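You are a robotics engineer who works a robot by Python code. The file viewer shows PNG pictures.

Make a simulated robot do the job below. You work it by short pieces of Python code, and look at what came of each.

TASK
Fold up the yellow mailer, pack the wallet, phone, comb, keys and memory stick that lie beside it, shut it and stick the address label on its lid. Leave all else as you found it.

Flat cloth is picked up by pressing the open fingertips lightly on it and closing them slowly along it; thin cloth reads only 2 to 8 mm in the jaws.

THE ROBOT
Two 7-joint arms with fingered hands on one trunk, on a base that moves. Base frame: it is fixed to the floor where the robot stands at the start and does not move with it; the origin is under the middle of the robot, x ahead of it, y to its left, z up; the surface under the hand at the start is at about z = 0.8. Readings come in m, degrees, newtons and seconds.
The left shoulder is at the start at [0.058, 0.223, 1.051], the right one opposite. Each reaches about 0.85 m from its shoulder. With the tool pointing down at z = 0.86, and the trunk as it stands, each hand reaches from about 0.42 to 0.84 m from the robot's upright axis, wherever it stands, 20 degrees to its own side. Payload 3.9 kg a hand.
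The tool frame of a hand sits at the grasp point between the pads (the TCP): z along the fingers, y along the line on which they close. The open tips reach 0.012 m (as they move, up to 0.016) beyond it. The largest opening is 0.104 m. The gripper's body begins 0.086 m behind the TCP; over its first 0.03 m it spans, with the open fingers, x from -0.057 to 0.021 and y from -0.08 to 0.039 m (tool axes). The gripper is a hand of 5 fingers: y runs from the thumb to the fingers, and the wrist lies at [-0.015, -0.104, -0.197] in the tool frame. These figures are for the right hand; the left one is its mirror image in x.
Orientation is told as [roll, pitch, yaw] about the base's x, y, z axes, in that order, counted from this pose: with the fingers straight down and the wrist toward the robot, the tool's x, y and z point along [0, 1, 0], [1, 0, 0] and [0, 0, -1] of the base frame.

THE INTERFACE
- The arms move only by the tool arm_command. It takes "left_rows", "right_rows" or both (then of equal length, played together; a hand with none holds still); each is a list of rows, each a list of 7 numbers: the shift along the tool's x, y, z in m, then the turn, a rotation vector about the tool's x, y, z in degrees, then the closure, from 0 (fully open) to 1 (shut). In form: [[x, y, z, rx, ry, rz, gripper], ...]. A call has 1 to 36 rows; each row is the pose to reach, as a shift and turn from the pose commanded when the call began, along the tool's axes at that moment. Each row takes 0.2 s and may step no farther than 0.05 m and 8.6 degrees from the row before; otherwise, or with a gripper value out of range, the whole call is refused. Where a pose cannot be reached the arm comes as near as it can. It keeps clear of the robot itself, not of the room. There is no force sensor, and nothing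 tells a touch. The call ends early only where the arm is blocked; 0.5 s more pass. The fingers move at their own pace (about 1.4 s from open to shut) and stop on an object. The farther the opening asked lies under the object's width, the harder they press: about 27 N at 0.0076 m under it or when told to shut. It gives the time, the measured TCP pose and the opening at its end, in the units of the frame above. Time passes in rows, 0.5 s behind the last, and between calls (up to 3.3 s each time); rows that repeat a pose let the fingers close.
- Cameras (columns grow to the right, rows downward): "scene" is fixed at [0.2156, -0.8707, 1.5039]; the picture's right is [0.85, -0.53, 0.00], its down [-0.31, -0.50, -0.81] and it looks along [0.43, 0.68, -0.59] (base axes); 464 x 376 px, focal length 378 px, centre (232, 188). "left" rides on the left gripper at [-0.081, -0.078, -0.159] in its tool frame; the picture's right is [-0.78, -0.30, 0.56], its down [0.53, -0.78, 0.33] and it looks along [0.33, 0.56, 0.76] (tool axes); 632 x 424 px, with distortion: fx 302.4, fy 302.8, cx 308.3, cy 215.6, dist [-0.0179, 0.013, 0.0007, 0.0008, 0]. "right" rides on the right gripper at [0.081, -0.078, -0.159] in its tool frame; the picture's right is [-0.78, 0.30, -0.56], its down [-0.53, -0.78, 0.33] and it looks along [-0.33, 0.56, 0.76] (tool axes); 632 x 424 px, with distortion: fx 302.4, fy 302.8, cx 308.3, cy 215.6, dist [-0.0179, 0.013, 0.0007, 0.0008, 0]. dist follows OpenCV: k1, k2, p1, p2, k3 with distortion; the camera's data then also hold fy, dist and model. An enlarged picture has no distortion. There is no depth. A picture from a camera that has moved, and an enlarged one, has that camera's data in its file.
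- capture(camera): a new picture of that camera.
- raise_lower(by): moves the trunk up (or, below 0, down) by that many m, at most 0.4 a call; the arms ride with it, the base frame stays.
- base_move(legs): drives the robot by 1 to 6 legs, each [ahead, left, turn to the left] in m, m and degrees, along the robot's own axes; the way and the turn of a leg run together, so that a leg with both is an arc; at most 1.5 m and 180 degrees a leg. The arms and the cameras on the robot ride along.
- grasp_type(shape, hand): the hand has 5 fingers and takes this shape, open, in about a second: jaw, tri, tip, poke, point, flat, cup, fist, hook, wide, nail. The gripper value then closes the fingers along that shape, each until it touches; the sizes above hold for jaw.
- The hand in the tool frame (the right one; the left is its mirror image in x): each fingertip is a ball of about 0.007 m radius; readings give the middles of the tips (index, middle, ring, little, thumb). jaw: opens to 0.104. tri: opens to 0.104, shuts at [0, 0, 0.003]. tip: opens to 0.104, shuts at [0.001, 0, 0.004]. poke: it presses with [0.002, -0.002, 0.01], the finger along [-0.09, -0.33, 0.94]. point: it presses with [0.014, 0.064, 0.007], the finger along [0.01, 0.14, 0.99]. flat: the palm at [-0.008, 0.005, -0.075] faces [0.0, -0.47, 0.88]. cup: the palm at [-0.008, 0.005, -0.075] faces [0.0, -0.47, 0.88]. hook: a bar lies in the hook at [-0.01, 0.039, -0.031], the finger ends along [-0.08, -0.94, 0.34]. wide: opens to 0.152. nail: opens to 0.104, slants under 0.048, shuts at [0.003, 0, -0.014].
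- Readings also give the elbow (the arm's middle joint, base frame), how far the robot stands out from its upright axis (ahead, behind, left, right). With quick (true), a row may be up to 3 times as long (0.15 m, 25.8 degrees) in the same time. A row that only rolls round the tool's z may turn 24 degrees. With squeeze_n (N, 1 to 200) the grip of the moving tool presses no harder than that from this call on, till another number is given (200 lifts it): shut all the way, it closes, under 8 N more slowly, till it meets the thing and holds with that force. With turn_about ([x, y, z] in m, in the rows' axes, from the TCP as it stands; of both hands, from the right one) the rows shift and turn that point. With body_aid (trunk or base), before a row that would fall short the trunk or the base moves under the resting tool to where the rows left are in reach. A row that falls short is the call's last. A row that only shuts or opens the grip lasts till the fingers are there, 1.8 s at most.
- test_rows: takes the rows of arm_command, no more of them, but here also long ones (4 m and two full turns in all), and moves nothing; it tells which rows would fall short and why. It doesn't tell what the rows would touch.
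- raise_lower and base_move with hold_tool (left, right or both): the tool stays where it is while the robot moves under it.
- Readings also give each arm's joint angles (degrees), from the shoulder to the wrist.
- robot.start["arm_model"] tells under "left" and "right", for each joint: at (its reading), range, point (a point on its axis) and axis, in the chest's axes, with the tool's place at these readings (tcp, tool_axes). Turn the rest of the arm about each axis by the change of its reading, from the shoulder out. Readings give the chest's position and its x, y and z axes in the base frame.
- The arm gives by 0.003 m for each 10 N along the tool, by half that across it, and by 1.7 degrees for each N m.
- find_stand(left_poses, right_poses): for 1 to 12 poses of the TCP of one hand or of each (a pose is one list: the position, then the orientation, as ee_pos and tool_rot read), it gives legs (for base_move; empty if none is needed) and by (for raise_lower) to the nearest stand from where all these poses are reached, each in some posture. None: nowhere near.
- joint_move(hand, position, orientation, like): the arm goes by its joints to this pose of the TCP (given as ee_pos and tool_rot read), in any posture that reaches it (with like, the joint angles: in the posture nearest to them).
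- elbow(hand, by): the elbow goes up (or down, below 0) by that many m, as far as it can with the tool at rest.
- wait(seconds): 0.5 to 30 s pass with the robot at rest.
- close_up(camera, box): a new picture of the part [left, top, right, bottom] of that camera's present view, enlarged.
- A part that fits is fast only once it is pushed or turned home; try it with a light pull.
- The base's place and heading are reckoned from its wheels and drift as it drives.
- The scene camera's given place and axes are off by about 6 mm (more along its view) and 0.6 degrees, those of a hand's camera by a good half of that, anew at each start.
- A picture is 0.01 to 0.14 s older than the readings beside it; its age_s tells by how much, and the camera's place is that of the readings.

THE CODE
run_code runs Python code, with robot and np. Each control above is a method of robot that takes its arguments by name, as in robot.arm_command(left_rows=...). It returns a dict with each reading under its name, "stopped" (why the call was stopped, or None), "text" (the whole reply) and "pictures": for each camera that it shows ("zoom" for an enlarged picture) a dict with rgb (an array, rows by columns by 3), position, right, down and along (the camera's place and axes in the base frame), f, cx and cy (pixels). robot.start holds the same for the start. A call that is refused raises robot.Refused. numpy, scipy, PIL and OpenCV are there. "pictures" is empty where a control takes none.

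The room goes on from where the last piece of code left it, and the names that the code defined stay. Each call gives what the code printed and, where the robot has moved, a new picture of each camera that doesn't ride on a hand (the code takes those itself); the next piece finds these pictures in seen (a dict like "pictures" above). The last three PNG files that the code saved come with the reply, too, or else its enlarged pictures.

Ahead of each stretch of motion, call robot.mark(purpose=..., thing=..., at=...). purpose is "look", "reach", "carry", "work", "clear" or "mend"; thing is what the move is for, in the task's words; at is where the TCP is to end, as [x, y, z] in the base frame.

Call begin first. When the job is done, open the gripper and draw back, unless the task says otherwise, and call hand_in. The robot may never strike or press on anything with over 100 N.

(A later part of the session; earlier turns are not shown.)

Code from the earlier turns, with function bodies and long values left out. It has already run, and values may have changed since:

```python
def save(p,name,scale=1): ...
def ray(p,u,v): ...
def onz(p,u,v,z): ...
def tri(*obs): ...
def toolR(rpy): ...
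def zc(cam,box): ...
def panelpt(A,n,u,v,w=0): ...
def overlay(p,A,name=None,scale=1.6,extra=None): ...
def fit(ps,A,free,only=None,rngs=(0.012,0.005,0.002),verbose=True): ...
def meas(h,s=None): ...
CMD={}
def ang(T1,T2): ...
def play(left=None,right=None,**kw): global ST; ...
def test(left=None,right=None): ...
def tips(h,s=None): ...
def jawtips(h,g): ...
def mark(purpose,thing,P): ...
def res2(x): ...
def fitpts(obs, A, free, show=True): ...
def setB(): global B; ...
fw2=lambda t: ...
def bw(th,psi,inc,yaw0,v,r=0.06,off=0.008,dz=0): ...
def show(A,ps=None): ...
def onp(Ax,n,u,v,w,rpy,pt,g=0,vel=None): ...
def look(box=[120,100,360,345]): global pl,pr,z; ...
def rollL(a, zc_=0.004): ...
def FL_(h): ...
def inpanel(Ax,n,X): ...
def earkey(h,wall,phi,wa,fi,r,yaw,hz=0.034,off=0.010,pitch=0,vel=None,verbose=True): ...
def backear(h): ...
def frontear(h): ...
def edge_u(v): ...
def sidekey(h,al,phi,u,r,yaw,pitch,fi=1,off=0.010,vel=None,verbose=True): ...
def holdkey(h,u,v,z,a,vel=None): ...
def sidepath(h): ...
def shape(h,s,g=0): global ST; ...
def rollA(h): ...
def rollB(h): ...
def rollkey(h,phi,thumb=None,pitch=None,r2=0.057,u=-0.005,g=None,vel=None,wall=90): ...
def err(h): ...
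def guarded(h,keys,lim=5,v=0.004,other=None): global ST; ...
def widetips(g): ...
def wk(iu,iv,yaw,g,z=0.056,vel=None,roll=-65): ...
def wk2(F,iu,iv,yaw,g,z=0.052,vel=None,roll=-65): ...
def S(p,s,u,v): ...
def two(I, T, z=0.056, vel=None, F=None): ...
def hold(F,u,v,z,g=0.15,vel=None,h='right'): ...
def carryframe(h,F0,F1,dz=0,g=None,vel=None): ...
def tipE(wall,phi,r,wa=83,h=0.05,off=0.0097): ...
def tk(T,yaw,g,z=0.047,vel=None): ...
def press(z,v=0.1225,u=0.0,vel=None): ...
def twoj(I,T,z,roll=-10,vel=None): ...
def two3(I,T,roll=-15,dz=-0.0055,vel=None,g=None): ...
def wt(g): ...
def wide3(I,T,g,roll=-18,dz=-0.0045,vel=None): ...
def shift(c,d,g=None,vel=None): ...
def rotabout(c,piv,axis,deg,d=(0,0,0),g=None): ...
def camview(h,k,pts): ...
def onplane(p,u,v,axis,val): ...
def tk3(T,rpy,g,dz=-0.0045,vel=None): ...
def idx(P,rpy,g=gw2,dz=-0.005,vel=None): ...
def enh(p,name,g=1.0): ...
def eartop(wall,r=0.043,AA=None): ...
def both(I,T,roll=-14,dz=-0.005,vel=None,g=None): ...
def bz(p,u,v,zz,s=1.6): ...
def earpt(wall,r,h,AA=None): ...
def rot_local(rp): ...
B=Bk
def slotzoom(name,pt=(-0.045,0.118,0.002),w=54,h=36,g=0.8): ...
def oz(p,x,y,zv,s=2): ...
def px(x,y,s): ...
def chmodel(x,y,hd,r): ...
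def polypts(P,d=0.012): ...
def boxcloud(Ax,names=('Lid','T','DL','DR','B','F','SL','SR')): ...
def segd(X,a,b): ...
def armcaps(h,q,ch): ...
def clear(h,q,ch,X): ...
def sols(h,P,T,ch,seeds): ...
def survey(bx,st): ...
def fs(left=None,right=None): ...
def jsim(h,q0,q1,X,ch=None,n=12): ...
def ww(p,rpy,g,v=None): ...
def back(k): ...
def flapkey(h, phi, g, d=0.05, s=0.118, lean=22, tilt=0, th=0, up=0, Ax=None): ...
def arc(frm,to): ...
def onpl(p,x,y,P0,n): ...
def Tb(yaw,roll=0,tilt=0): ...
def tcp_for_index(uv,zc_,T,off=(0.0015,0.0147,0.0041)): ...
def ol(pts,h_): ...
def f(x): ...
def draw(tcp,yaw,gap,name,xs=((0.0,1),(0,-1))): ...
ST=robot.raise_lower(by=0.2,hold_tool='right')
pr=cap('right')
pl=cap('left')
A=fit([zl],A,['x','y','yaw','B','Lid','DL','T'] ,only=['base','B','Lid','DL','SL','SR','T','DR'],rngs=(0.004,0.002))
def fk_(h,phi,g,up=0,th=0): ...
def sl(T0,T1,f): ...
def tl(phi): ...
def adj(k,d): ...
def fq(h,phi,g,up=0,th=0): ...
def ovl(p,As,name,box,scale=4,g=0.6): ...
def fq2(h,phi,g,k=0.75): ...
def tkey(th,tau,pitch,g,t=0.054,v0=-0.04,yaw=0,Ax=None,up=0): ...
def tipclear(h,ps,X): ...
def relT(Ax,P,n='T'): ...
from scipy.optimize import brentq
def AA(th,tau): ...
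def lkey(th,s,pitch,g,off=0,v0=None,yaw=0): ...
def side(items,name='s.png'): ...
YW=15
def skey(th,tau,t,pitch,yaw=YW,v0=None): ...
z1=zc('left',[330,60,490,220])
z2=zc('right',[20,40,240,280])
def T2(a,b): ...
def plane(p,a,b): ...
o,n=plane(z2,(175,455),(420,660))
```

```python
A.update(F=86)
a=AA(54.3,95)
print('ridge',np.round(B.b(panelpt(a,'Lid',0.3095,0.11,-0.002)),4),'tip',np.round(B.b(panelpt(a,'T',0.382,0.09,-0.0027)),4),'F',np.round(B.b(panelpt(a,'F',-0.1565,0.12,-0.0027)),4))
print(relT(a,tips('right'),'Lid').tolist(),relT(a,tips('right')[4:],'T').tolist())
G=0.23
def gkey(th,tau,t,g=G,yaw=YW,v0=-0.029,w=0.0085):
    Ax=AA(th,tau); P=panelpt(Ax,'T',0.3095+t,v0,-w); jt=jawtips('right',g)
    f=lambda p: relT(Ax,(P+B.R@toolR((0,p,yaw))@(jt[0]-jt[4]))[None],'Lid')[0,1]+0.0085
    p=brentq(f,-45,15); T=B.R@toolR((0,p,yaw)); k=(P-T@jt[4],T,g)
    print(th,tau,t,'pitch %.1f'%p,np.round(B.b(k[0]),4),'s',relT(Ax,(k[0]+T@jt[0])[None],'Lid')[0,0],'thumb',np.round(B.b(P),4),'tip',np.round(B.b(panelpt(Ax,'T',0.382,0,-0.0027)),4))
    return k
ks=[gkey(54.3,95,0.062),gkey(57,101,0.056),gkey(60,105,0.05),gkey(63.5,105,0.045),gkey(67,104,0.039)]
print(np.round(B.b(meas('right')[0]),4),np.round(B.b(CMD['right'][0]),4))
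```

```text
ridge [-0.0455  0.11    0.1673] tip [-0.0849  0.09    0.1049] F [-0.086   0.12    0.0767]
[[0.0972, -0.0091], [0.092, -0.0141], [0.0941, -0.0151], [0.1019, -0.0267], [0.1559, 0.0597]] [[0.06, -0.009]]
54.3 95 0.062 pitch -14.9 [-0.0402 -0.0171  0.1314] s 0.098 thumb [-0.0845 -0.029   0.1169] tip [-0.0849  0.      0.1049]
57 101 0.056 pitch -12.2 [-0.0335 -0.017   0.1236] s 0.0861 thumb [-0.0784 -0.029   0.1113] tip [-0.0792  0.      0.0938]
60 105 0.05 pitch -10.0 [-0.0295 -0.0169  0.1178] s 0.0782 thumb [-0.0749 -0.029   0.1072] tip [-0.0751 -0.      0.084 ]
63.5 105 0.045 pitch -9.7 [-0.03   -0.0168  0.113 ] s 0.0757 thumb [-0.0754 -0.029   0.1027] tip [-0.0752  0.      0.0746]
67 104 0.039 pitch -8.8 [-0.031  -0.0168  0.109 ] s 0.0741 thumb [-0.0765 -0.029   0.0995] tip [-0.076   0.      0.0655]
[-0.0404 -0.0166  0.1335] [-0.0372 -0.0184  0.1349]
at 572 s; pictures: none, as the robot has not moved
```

```python
ks=[adj(k,(0.0025,-0.0015,0.003)) for k in (gkey(57,100,0.057),gkey(60,103.5,0.052),gkey(63.5,103.5,0.047),gkey(68,102,0.04))]
mark('work','tuck flap of the yellow mailer',ks[-1][0])
r=play(None,ks)
look(); A2=fit([pl,pr],AA(68,102),['x','y','Lid','T','F']); show(A2)
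z1=zc('left',[330,60,490,220]); enh(z1,'c.png',0.6)
print(ST['right_fingertips']); print(np.round([B.b(t) for t in tips('right')],4))
```

```text
57 100 0.057 pitch -13.0 [-0.0349 -0.017   0.1239] s 0.0879 thumb [-0.0797 -0.029   0.1109] tip [-0.0804  0.      0.0943]
60 103.5 0.052 pitch -11.7 [-0.0316 -0.0169  0.1177] s 0.0807 thumb [-0.0766 -0.029   0.1058] tip [-0.0769  0.      0.0845]
63.5 103.5 0.047 pitch -11.2 [-0.0319 -0.0169  0.1127] s 0.0779 thumb [-0.077  -0.029   0.1012] tip [-0.0771 -0.      0.0751]
68 102 0.04 pitch -10.5 [-0.0331 -0.0169  0.1072] s 0.0759 thumb [-0.0784 -0.029   0.0963] tip [-0.0783  0.      0.0632]
["right joints allow a turn about the tool's z of: [60.0, -280.0]"]
t 573.4
left box [0.0294 0.2161 0.1899] rpy [  9.9  -0.1 -90.4] err mm [-2.6  1.9 -0.1] deg 0.1 gap 0.0318 q [ 45.  68. -49. 113. 100. -64. -58.]
right box [-0.0343 -0.0175  0.1113] rpy [  0.  -11.1  15.4] err mm [-3.6  0.9  1.1] deg 0.7 gap 0.0807 q [ 42.  25. -84. 128.  -1. -89.  72.]
{'x': 0.5967, 'y': -0.1645, 'Lid': 66.8212, 'T': 102.7504, 'F': 86.2138} n 157 med mm 0.70
[[0.0058, 0.0443, 0.0042], [-0.0111, 0.048, 0.0039], [-0.0266, 0.043, 0.0003], [-0.0418, 0.0447, -0.0127], [0.0002, -0.0455, 0.0041]]
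[[ 0.0069 -0.0001  0.1157]
 [ 0.0148 -0.0155  0.1167]
 [ 0.0135 -0.0319  0.1193]
 [ 0.0168 -0.0468  0.1324]
 [-0.0766 -0.0289  0.0985]]
at 573 s; pictures: scene, a.png, b.png, c.png
```

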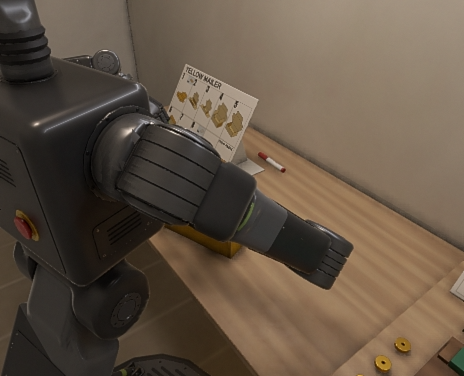

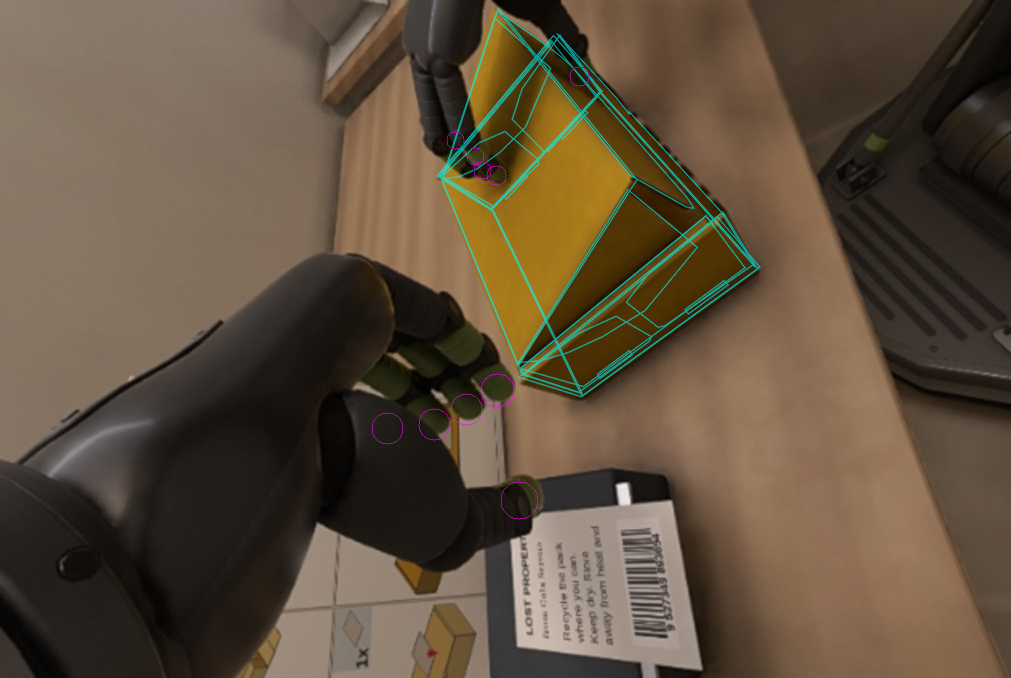

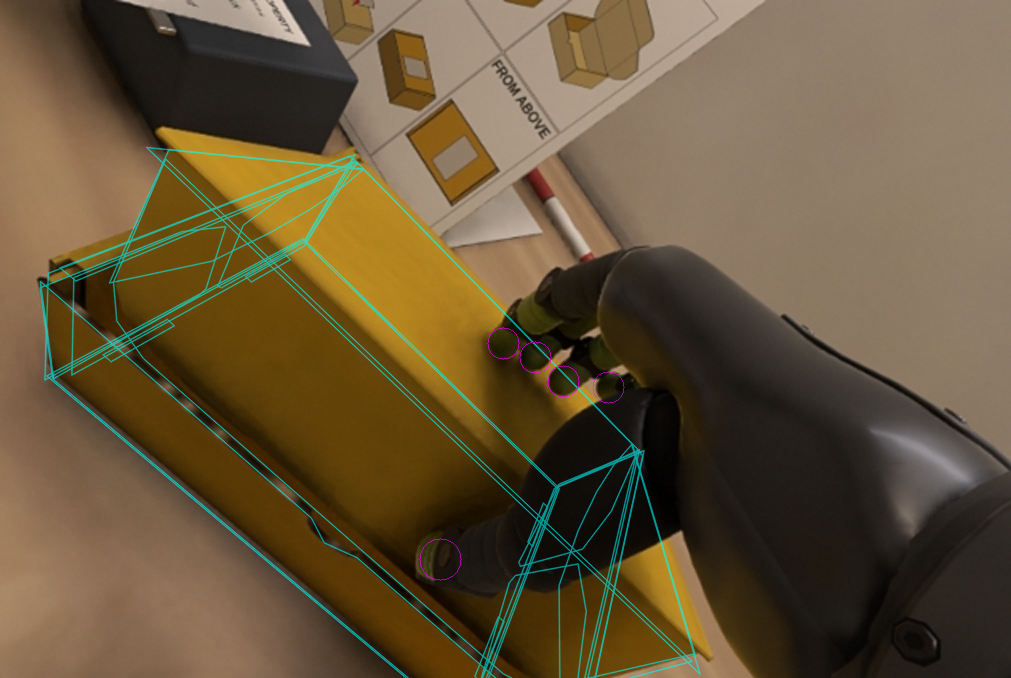

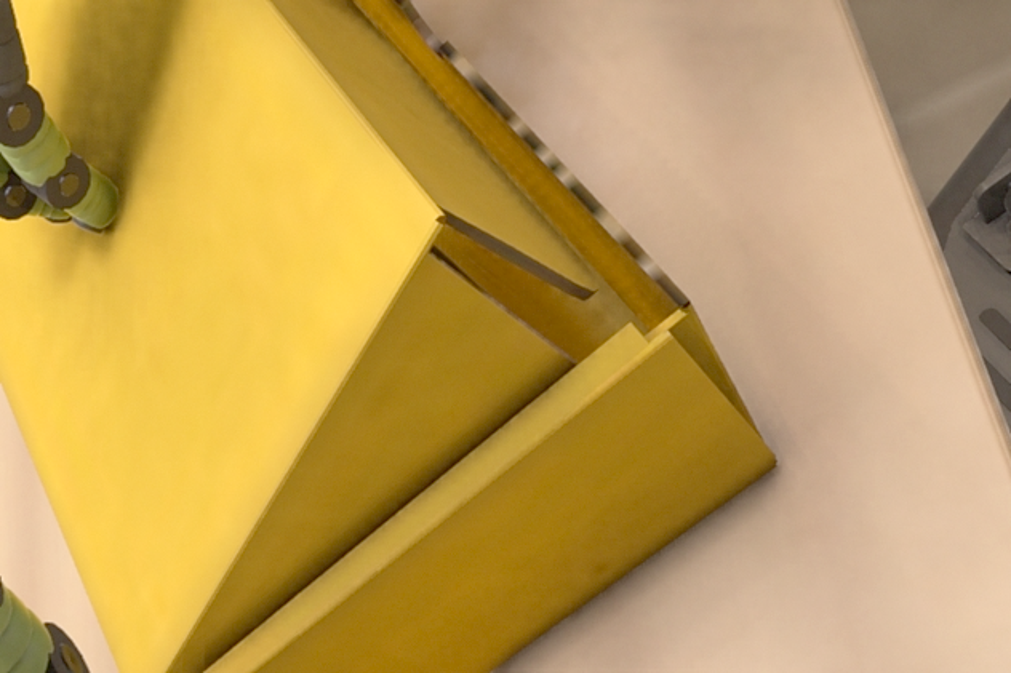

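```python
print(relT(AA(66.5,102),tips('right'),'Lid').tolist())
seq=[(68,0.078,-10,0.11),(70,0.08,-9,0.0),(73,0.081,-8,0),(78,0.082,-7,0),(83,0.083,-6,0),(87,0.083,-5,0),(90,0.083,-5,0),(91,0.083,-5,0)]
ks=[adj(lkey(th,s,p,g,off=-0.001,yaw=YW),(0.003,-0.001,0.0)) for th,s,p,g in seq]
for k in ks: print(np.round([B.b(k[0]+k[1]@t)-[0.003,0,0] for t in jawtips('right',k[2])[[0,1,4]]],4).tolist())
test(None,ks)
```

```text
[[0.0807, -0.0079], [0.0738, -0.012], [0.076, -0.0139], [0.0783, -0.0272], [0.1504, 0.0411]]
[[0.0087, -0.001, 0.1135], [0.0132, -0.0174, 0.1127], [-0.0923, -0.0343, 0.0958]]
[[0.0055, -0.001, 0.1118], [0.0101, -0.0174, 0.1108], [-0.1066, -0.0373, 0.0942]]
[[0.0029, -0.001, 0.1082], [0.0074, -0.0174, 0.1072], [-0.1095, -0.0373, 0.0927]]
[[-0.0005, -0.001, 0.1018], [0.004, -0.0174, 0.1008], [-0.1132, -0.0374, 0.0883]]
[[-0.0034, -0.001, 0.095], [0.0011, -0.0174, 0.094], [-0.1163, -0.0375, 0.0835]]
[[-0.0045, -0.001, 0.0892], [0.0, -0.0174, 0.0882], [-0.1175, -0.0375, 0.0799]]
[[-0.005, -0.001, 0.0849], [-0.0005, -0.0174, 0.0839], [-0.118, -0.0375, 0.0755]]
[[-0.0051, -0.001, 0.0834], [-0.0006, -0.0174, 0.0825], [-0.1181, -0.0375, 0.0741]]
8 rows: every row is in reach
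right fingertips at the last pose, as now bent (base frame): [[0.585, -0.175, 0.882], [0.599, -0.185, 0.883], [0.605, -0.201, 0.886], [0.616, -0.213, 0.9], [0.52, -0.235, 0.874]]
at 573 s; pictures: scene
```

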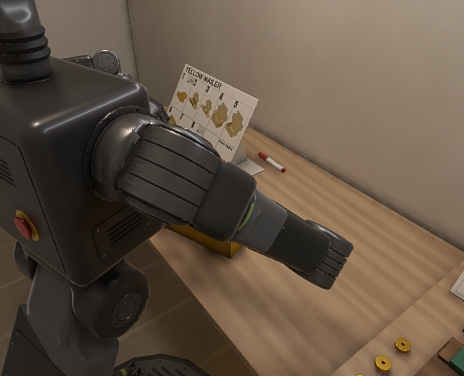

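```python
mark('work','lid of the yellow mailer',ks[-2][0])
r=play(None,ks[:-1])
look(); A2=fit([pl,pr],AA(89,95),['x','y','Lid','F'],only=None); show(A2)
z1=zc('left',[310,60,500,260]); enh(z1,'c.png',0.6)
print(ST['right_fingertips']); print(np.round([B.b(t) for t in tips('right')],4))
```

```text
["right joints allow a turn about the tool's z of: [50.0, -270.0]"]
t 575.2
left box [0.0299 0.2162 0.1898] rpy [  9.9  -0.2 -90.4] err mm [-2.   2.  -0.2] deg 0.2 gap 0.0318 q [ 45.  68. -49. 113. 100. -64. -58.]
right box [-0.059  -0.0219  0.0812] rpy [-0.3 -5.4 15.1] err mm [-1.6  0.2 -1.5] deg 0.5 gap 0.0975 q [ 40.  25. -85. 127.   1. -90.  73.]
{'x': 0.5972, 'y': -0.1628, 'Lid': 92.0105, 'F': 89.7145} n 144 med mm 1.17
[[0.0064, 0.0585, 0.0027], [-0.0106, 0.0642, 0.0027], [-0.0274, 0.06, 0.0014], [-0.0422, 0.0536, -0.0167], [-0.0001, -0.0586, 0.0017]]
[[-0.0042 -0.0005  0.084 ]
 [ 0.0057 -0.0154  0.0846]
 [ 0.0059 -0.0328  0.0856]
 [ 0.0019 -0.0491  0.1031]
 [-0.1151 -0.0372  0.074 ]]
at 576 s; pictures: scene, a.png, b.png, c.png
```

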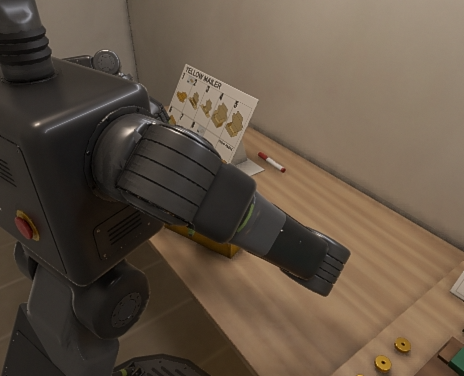

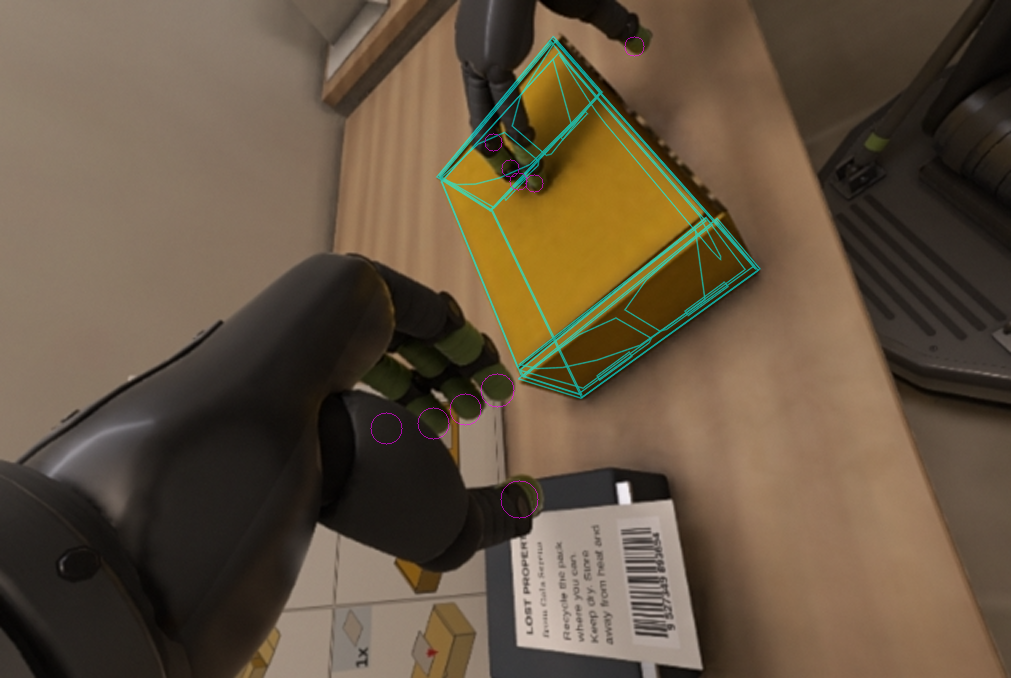

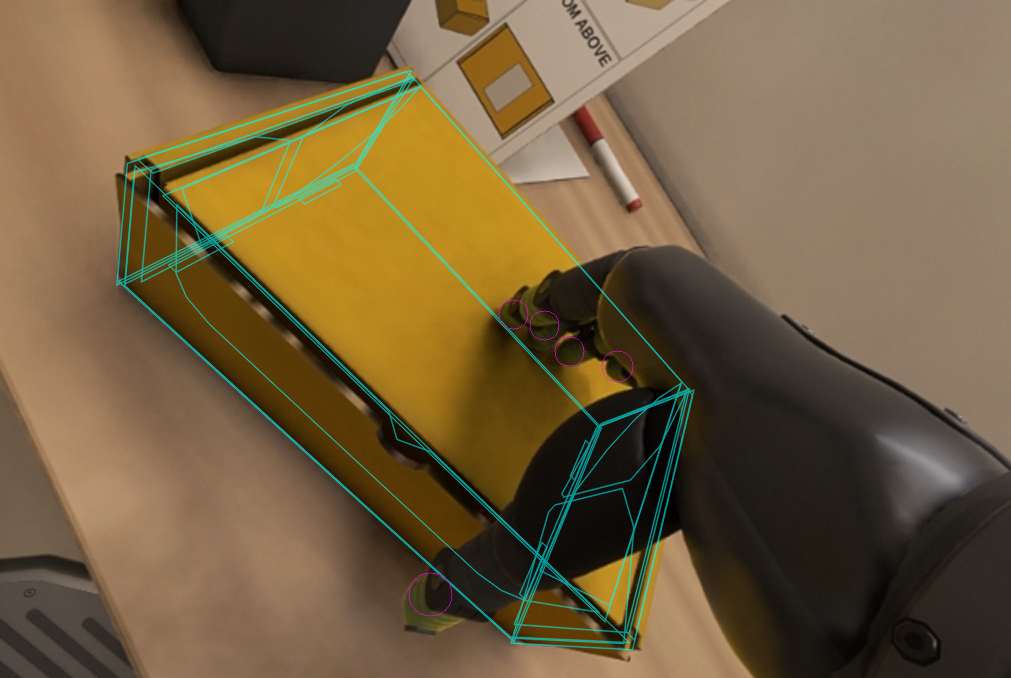

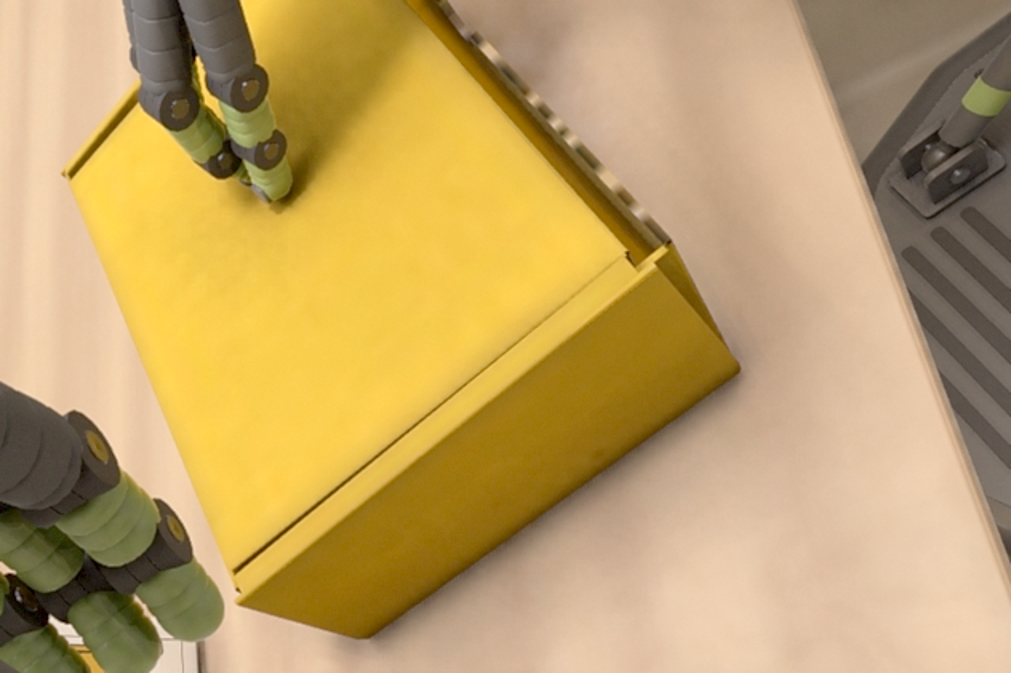

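```python
k0=CMD['right']
R1=[adj(k0,(0,0,dz)) for dz in (0.004,0.009,0.015)]
mark('clear','lid of the yellow mailer',R1[-1][0])
r=play(None,R1)
look(); overlay(pr,A2,'b.png',extra=tips('right'))
z1=zc('left',[310,60,500,260]); enh(z1,'c.png',0.6)
print(np.round([B.b(t) for t in tips('right')],4))
```

```text
["right joints allow a turn about the tool's z of: [30.0, -270.0]"]
t 577.3
left box [0.03   0.2161 0.1898] rpy [  9.9  -0.1 -90.4] err mm [-1.9  1.8 -0.2] deg 0.1 gap 0.0318 q [ 45.  68. -49. 113. 100. -64. -58.]
right box [-0.0592 -0.0219  0.0959] rpy [-0.2 -5.  15.3] err mm [-1.8  0.2 -1.8] deg 0.3 gap 0.1023 q [ 40.  24. -84. 128.   3. -92.  72.]
[[-0.0045 -0.0003  0.0983]
 [ 0.0001 -0.0171  0.0969]
 [ 0.0058 -0.0325  0.0998]
 [ 0.002  -0.0488  0.1174]
 [-0.1154 -0.0374  0.0891]]
at 577 s; pictures: scene, b.png, c.png
```

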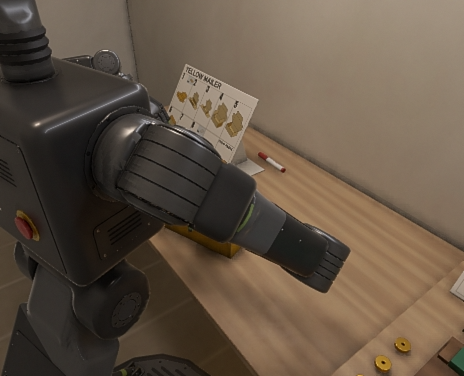

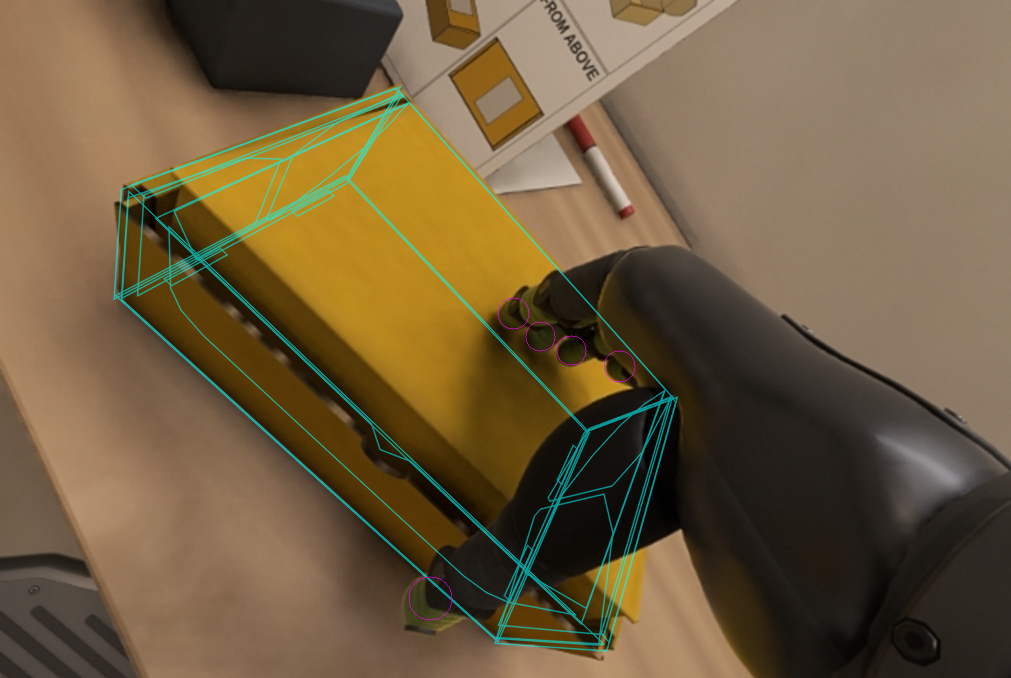

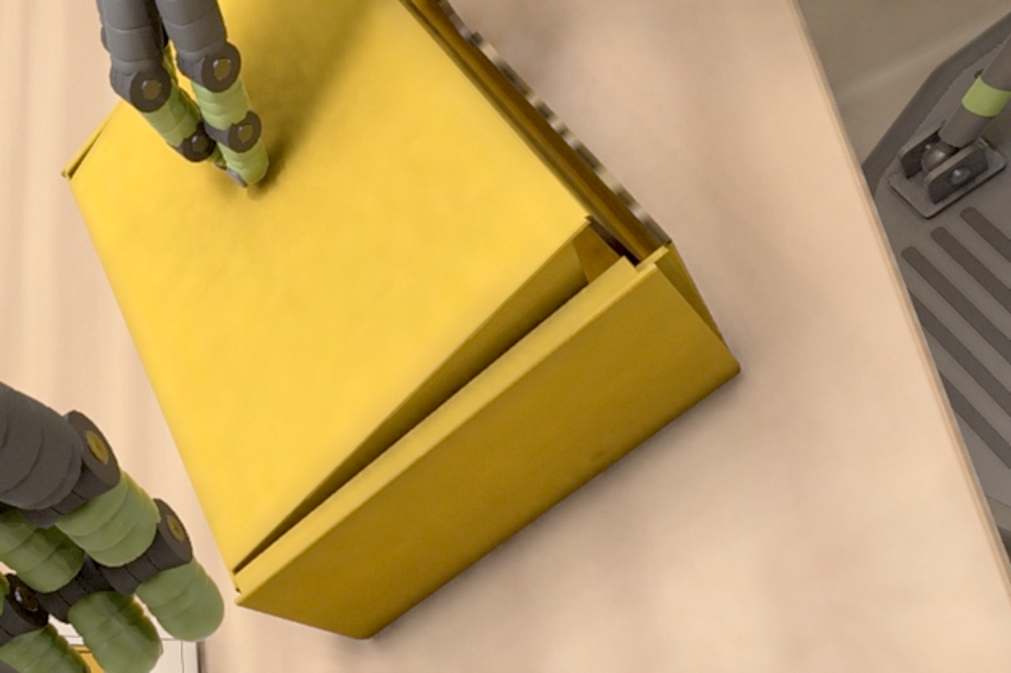

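```python
z1=zc('left',[330,60,490,220]); enh(z1,'a.png',0.6)
z2=zc('right',[20,40,240,280]); enh(z2,'b.png',0.6)
z3=zc('left',[290,60,380,140]); enh(z3,'c.png',0.6)
A2=fit([pl,pr],AA(82,95),['x','y','Lid','B'],only=None); print(relT(A2,tips('right'),'Lid').tolist())
```

```text
{'x': 0.5965, 'y': -0.1643, 'Lid': 85.8103, 'B': 95.7696} n 128 med mm 0.75
[[0.0723, -0.0245], [0.0677, -0.023], [0.062, -0.0257], [0.0653, -0.0434], [0.1834, -0.0184]]
at 577 s; pictures: a.png, b.png, c.png
```

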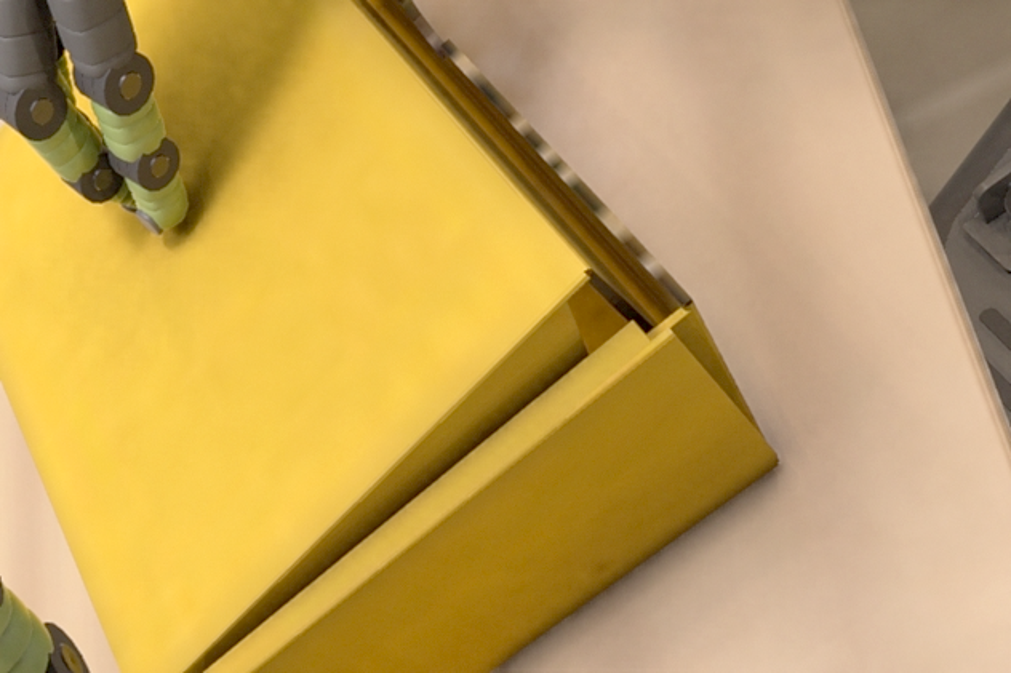

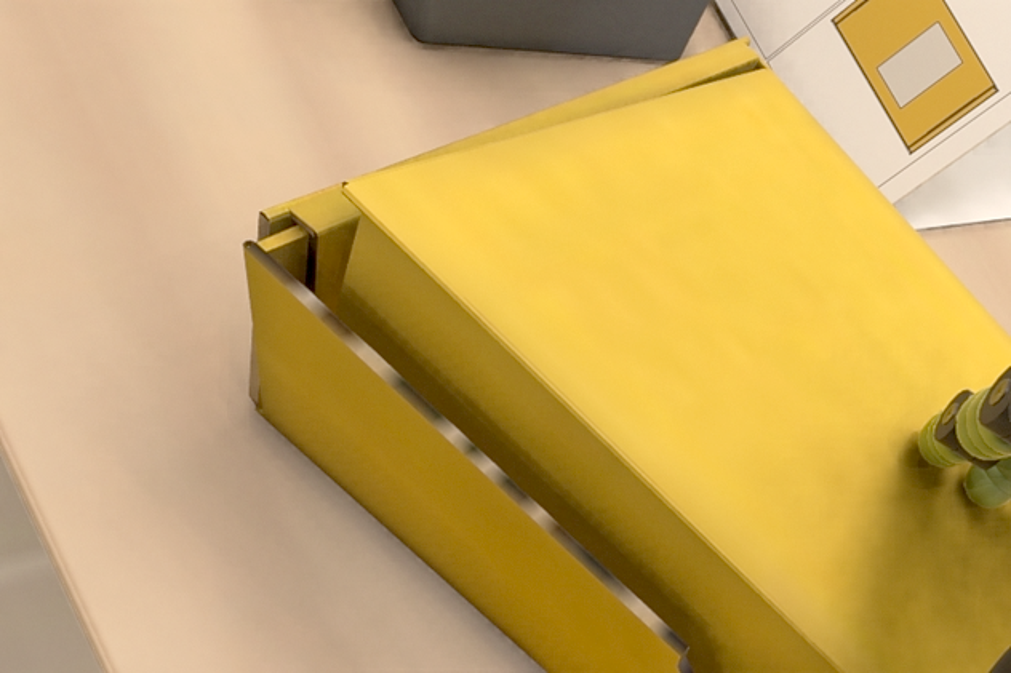

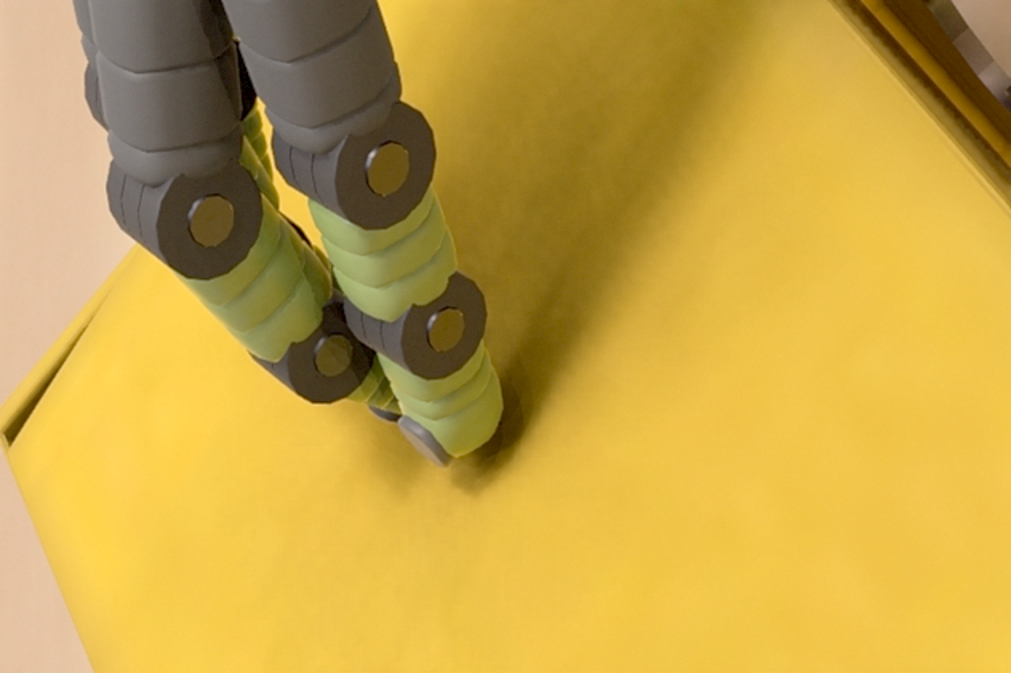

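```python
print('ridge',T2((587,272),(346,184)))
print('F top',T2((691,303),(247,244)))
print('SL top front',T2((671,331),(262,213)))
print('ML inner front',T2((633,321),(313,232)))
print('back lid corner', np.round(B.b(onz(z2,*px(770,70,1.6),0.8036+0.079)),4))
print('lid edge pts', [np.round(B.b(onpl(z2,*px(*q,1.6),B.w((-0.0735,0,0)),B.R[:,0])),4) for q in [(346,184),(600,428),(840,665)]])
```

```text
ridge (array([-0.0752,  0.1151,  0.0965]), [0.0014, 0.0014])
F top (array([-0.086 ,  0.1233,  0.0752]), [0.0015, 0.0015])
SL top front (array([-0.0799,  0.1268,  0.0767]), [0.0012, 0.0012])
ML inner front (array([-0.0759,  0.1194,  0.0777]), [0.0011, 0.0011])
back lid corner [0.0758 0.1132 0.079 ]
lid edge pts [array([-0.0735,  0.115 ,  0.0961]), array([-0.0735,  0.054 ,  0.0972]), array([-0.0735, -0.0122,  0.0966])]
at 577 s; pictures: none, as the robot has not moved
```

```python
k0=CMD['right']
R1=[adj(k0,(0,0,dz)) for dz in (0.006,0.013,0.02)]
r=play(None,R1)
look()
z1=zc('left',[330,60,490,220]); enh(z1,'a.png',0.6)
z2=zc('right',[20,40,240,280]); enh(z2,'b.png',0.6)
print(np.round([B.b(t) for t in tips('right')],4))
```

```text
["right joints allow a turn about the tool's z of: [50.0, -270.0]"]
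t 578.3
left box [0.03   0.2161 0.1899] rpy [  9.9  -0.1 -90.4] err mm [-1.9  1.8 -0.1] deg 0.1 gap 0.0318 q [ 45.  68. -49. 113. 100. -65. -58.]
right box [-0.0596 -0.021   0.1169] rpy [-0.2 -5.  15.3] err mm [-2.1  1.1 -0.8] deg 0.3 gap 0.1023 q [ 42.  24. -83. 131.   6. -96.  72.]
[[-0.0048  0.0006  0.1193]
 [-0.0002 -0.0162  0.1179]
 [ 0.0054 -0.0316  0.1208]
 [ 0.002  -0.0479  0.1401]
 [-0.1157 -0.0364  0.1101]]
at 578 s; pictures: scene, a.png, b.png
```

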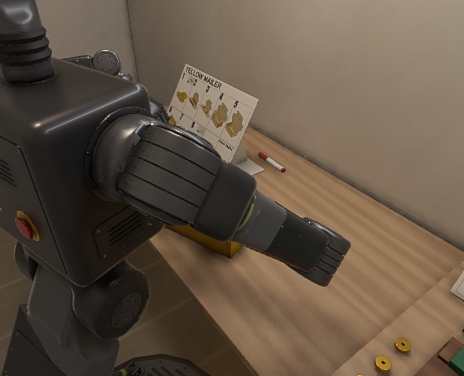

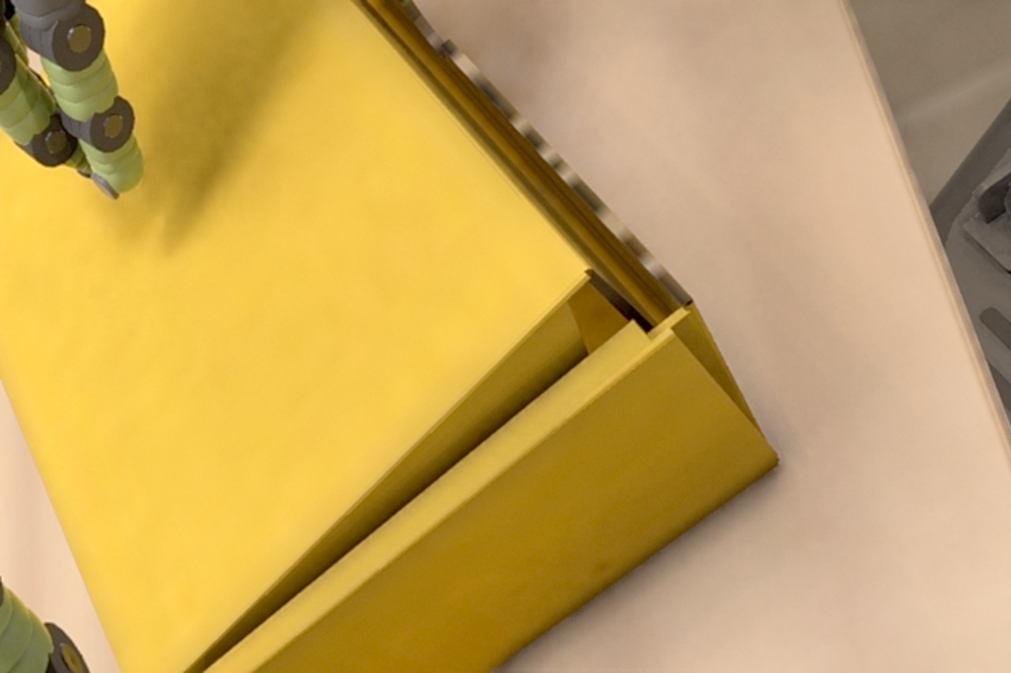

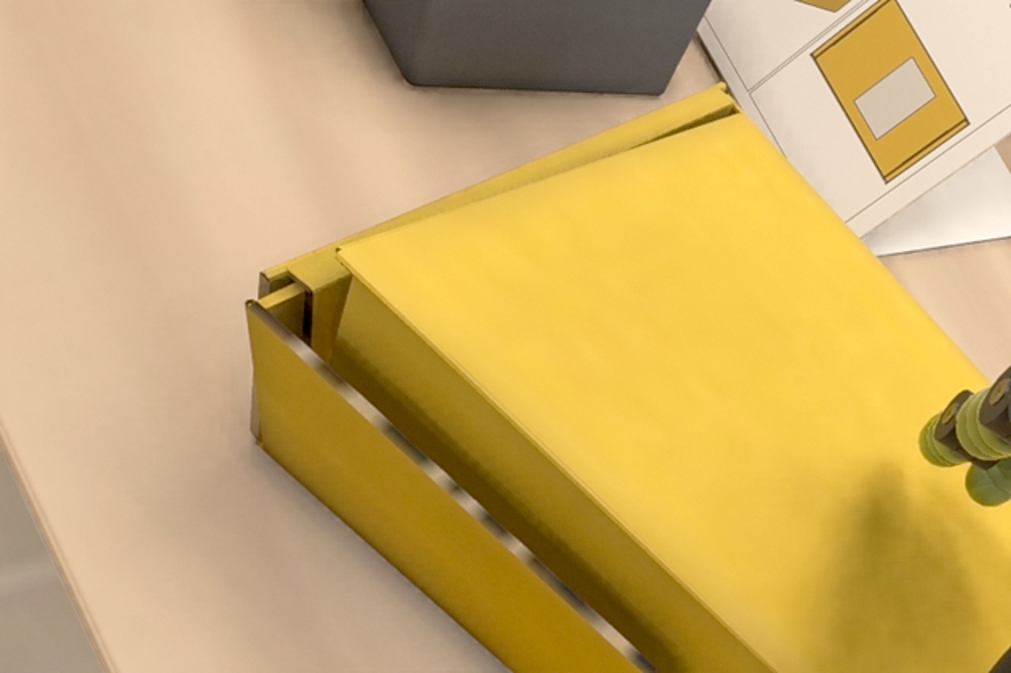

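```python
z3=zc('right',[180,260,310,400]); enh(z3,'a.png',0.55)
z4=zc('left',[340,20,460,140]); enh(z4,'b.png',0.55)
save(pr,'c.png',1.6)
```

```text
at 578 s; pictures: a.png, b.png, c.png
```

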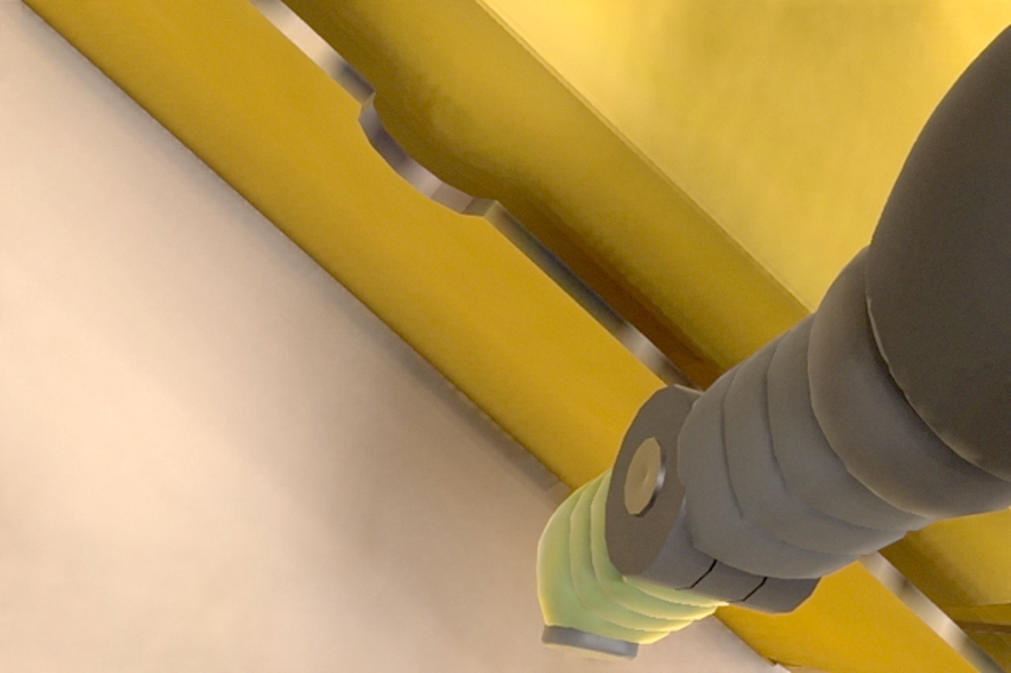

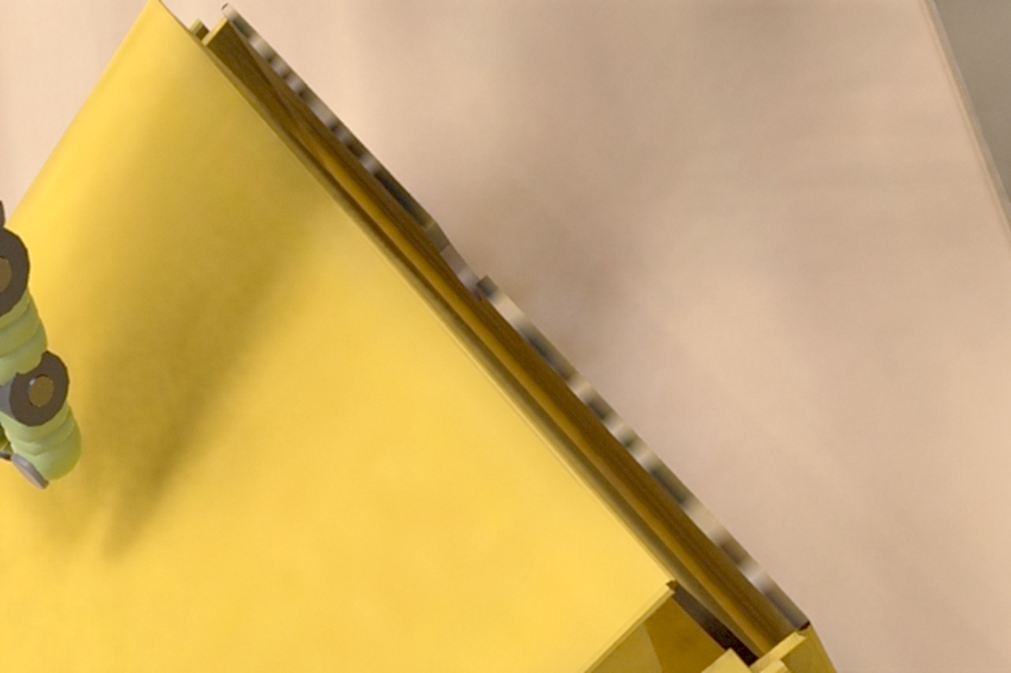

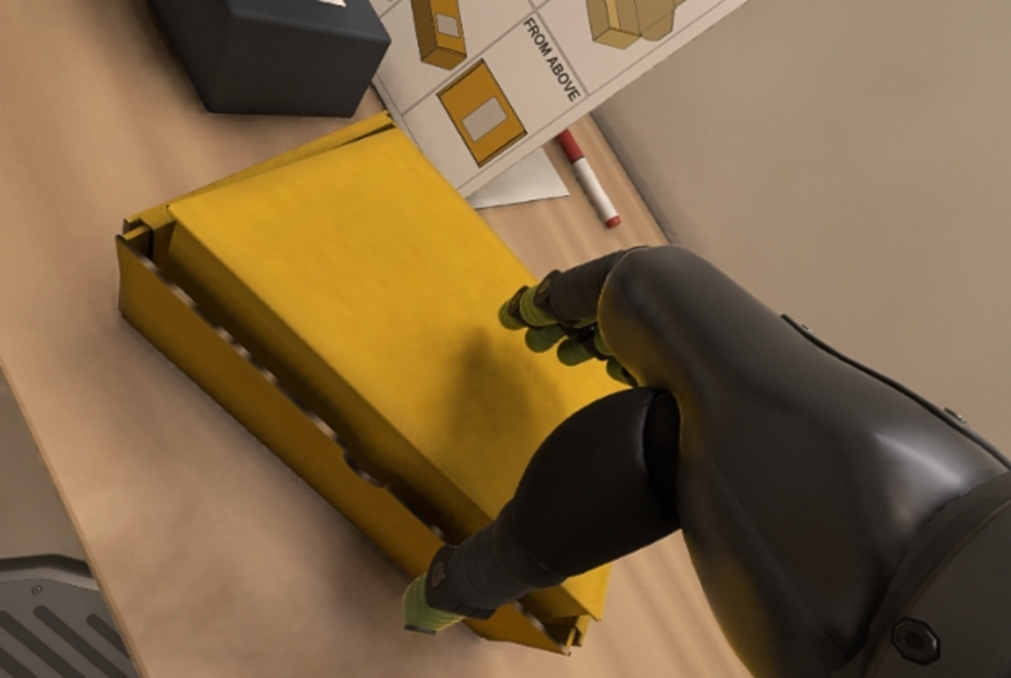

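```python
mark('reach','lid of the yellow mailer',CMD['right'][0])
shape('right','flat')
print(ST['right_fingertips'], ST['right_finger_gap'])
look(); show(AA(83,95))
```

```text
t 579.2 None [[0.0111, 0.0955, -0.0232], [-0.0107, 0.102, -0.015], [-0.0317, 0.0959, -0.0207], [-0.0538, 0.0729, -0.0322], [0.0488, 0.0516, -0.0429]]
[[0.0111, 0.0955, -0.0232], [-0.0107, 0.102, -0.015], [-0.0317, 0.0959, -0.0207], [-0.0538, 0.0729, -0.0322], [0.0488, 0.0516, -0.0429]] 0.0959
at 579 s; pictures: scene, a.png, b.png, c.png
```

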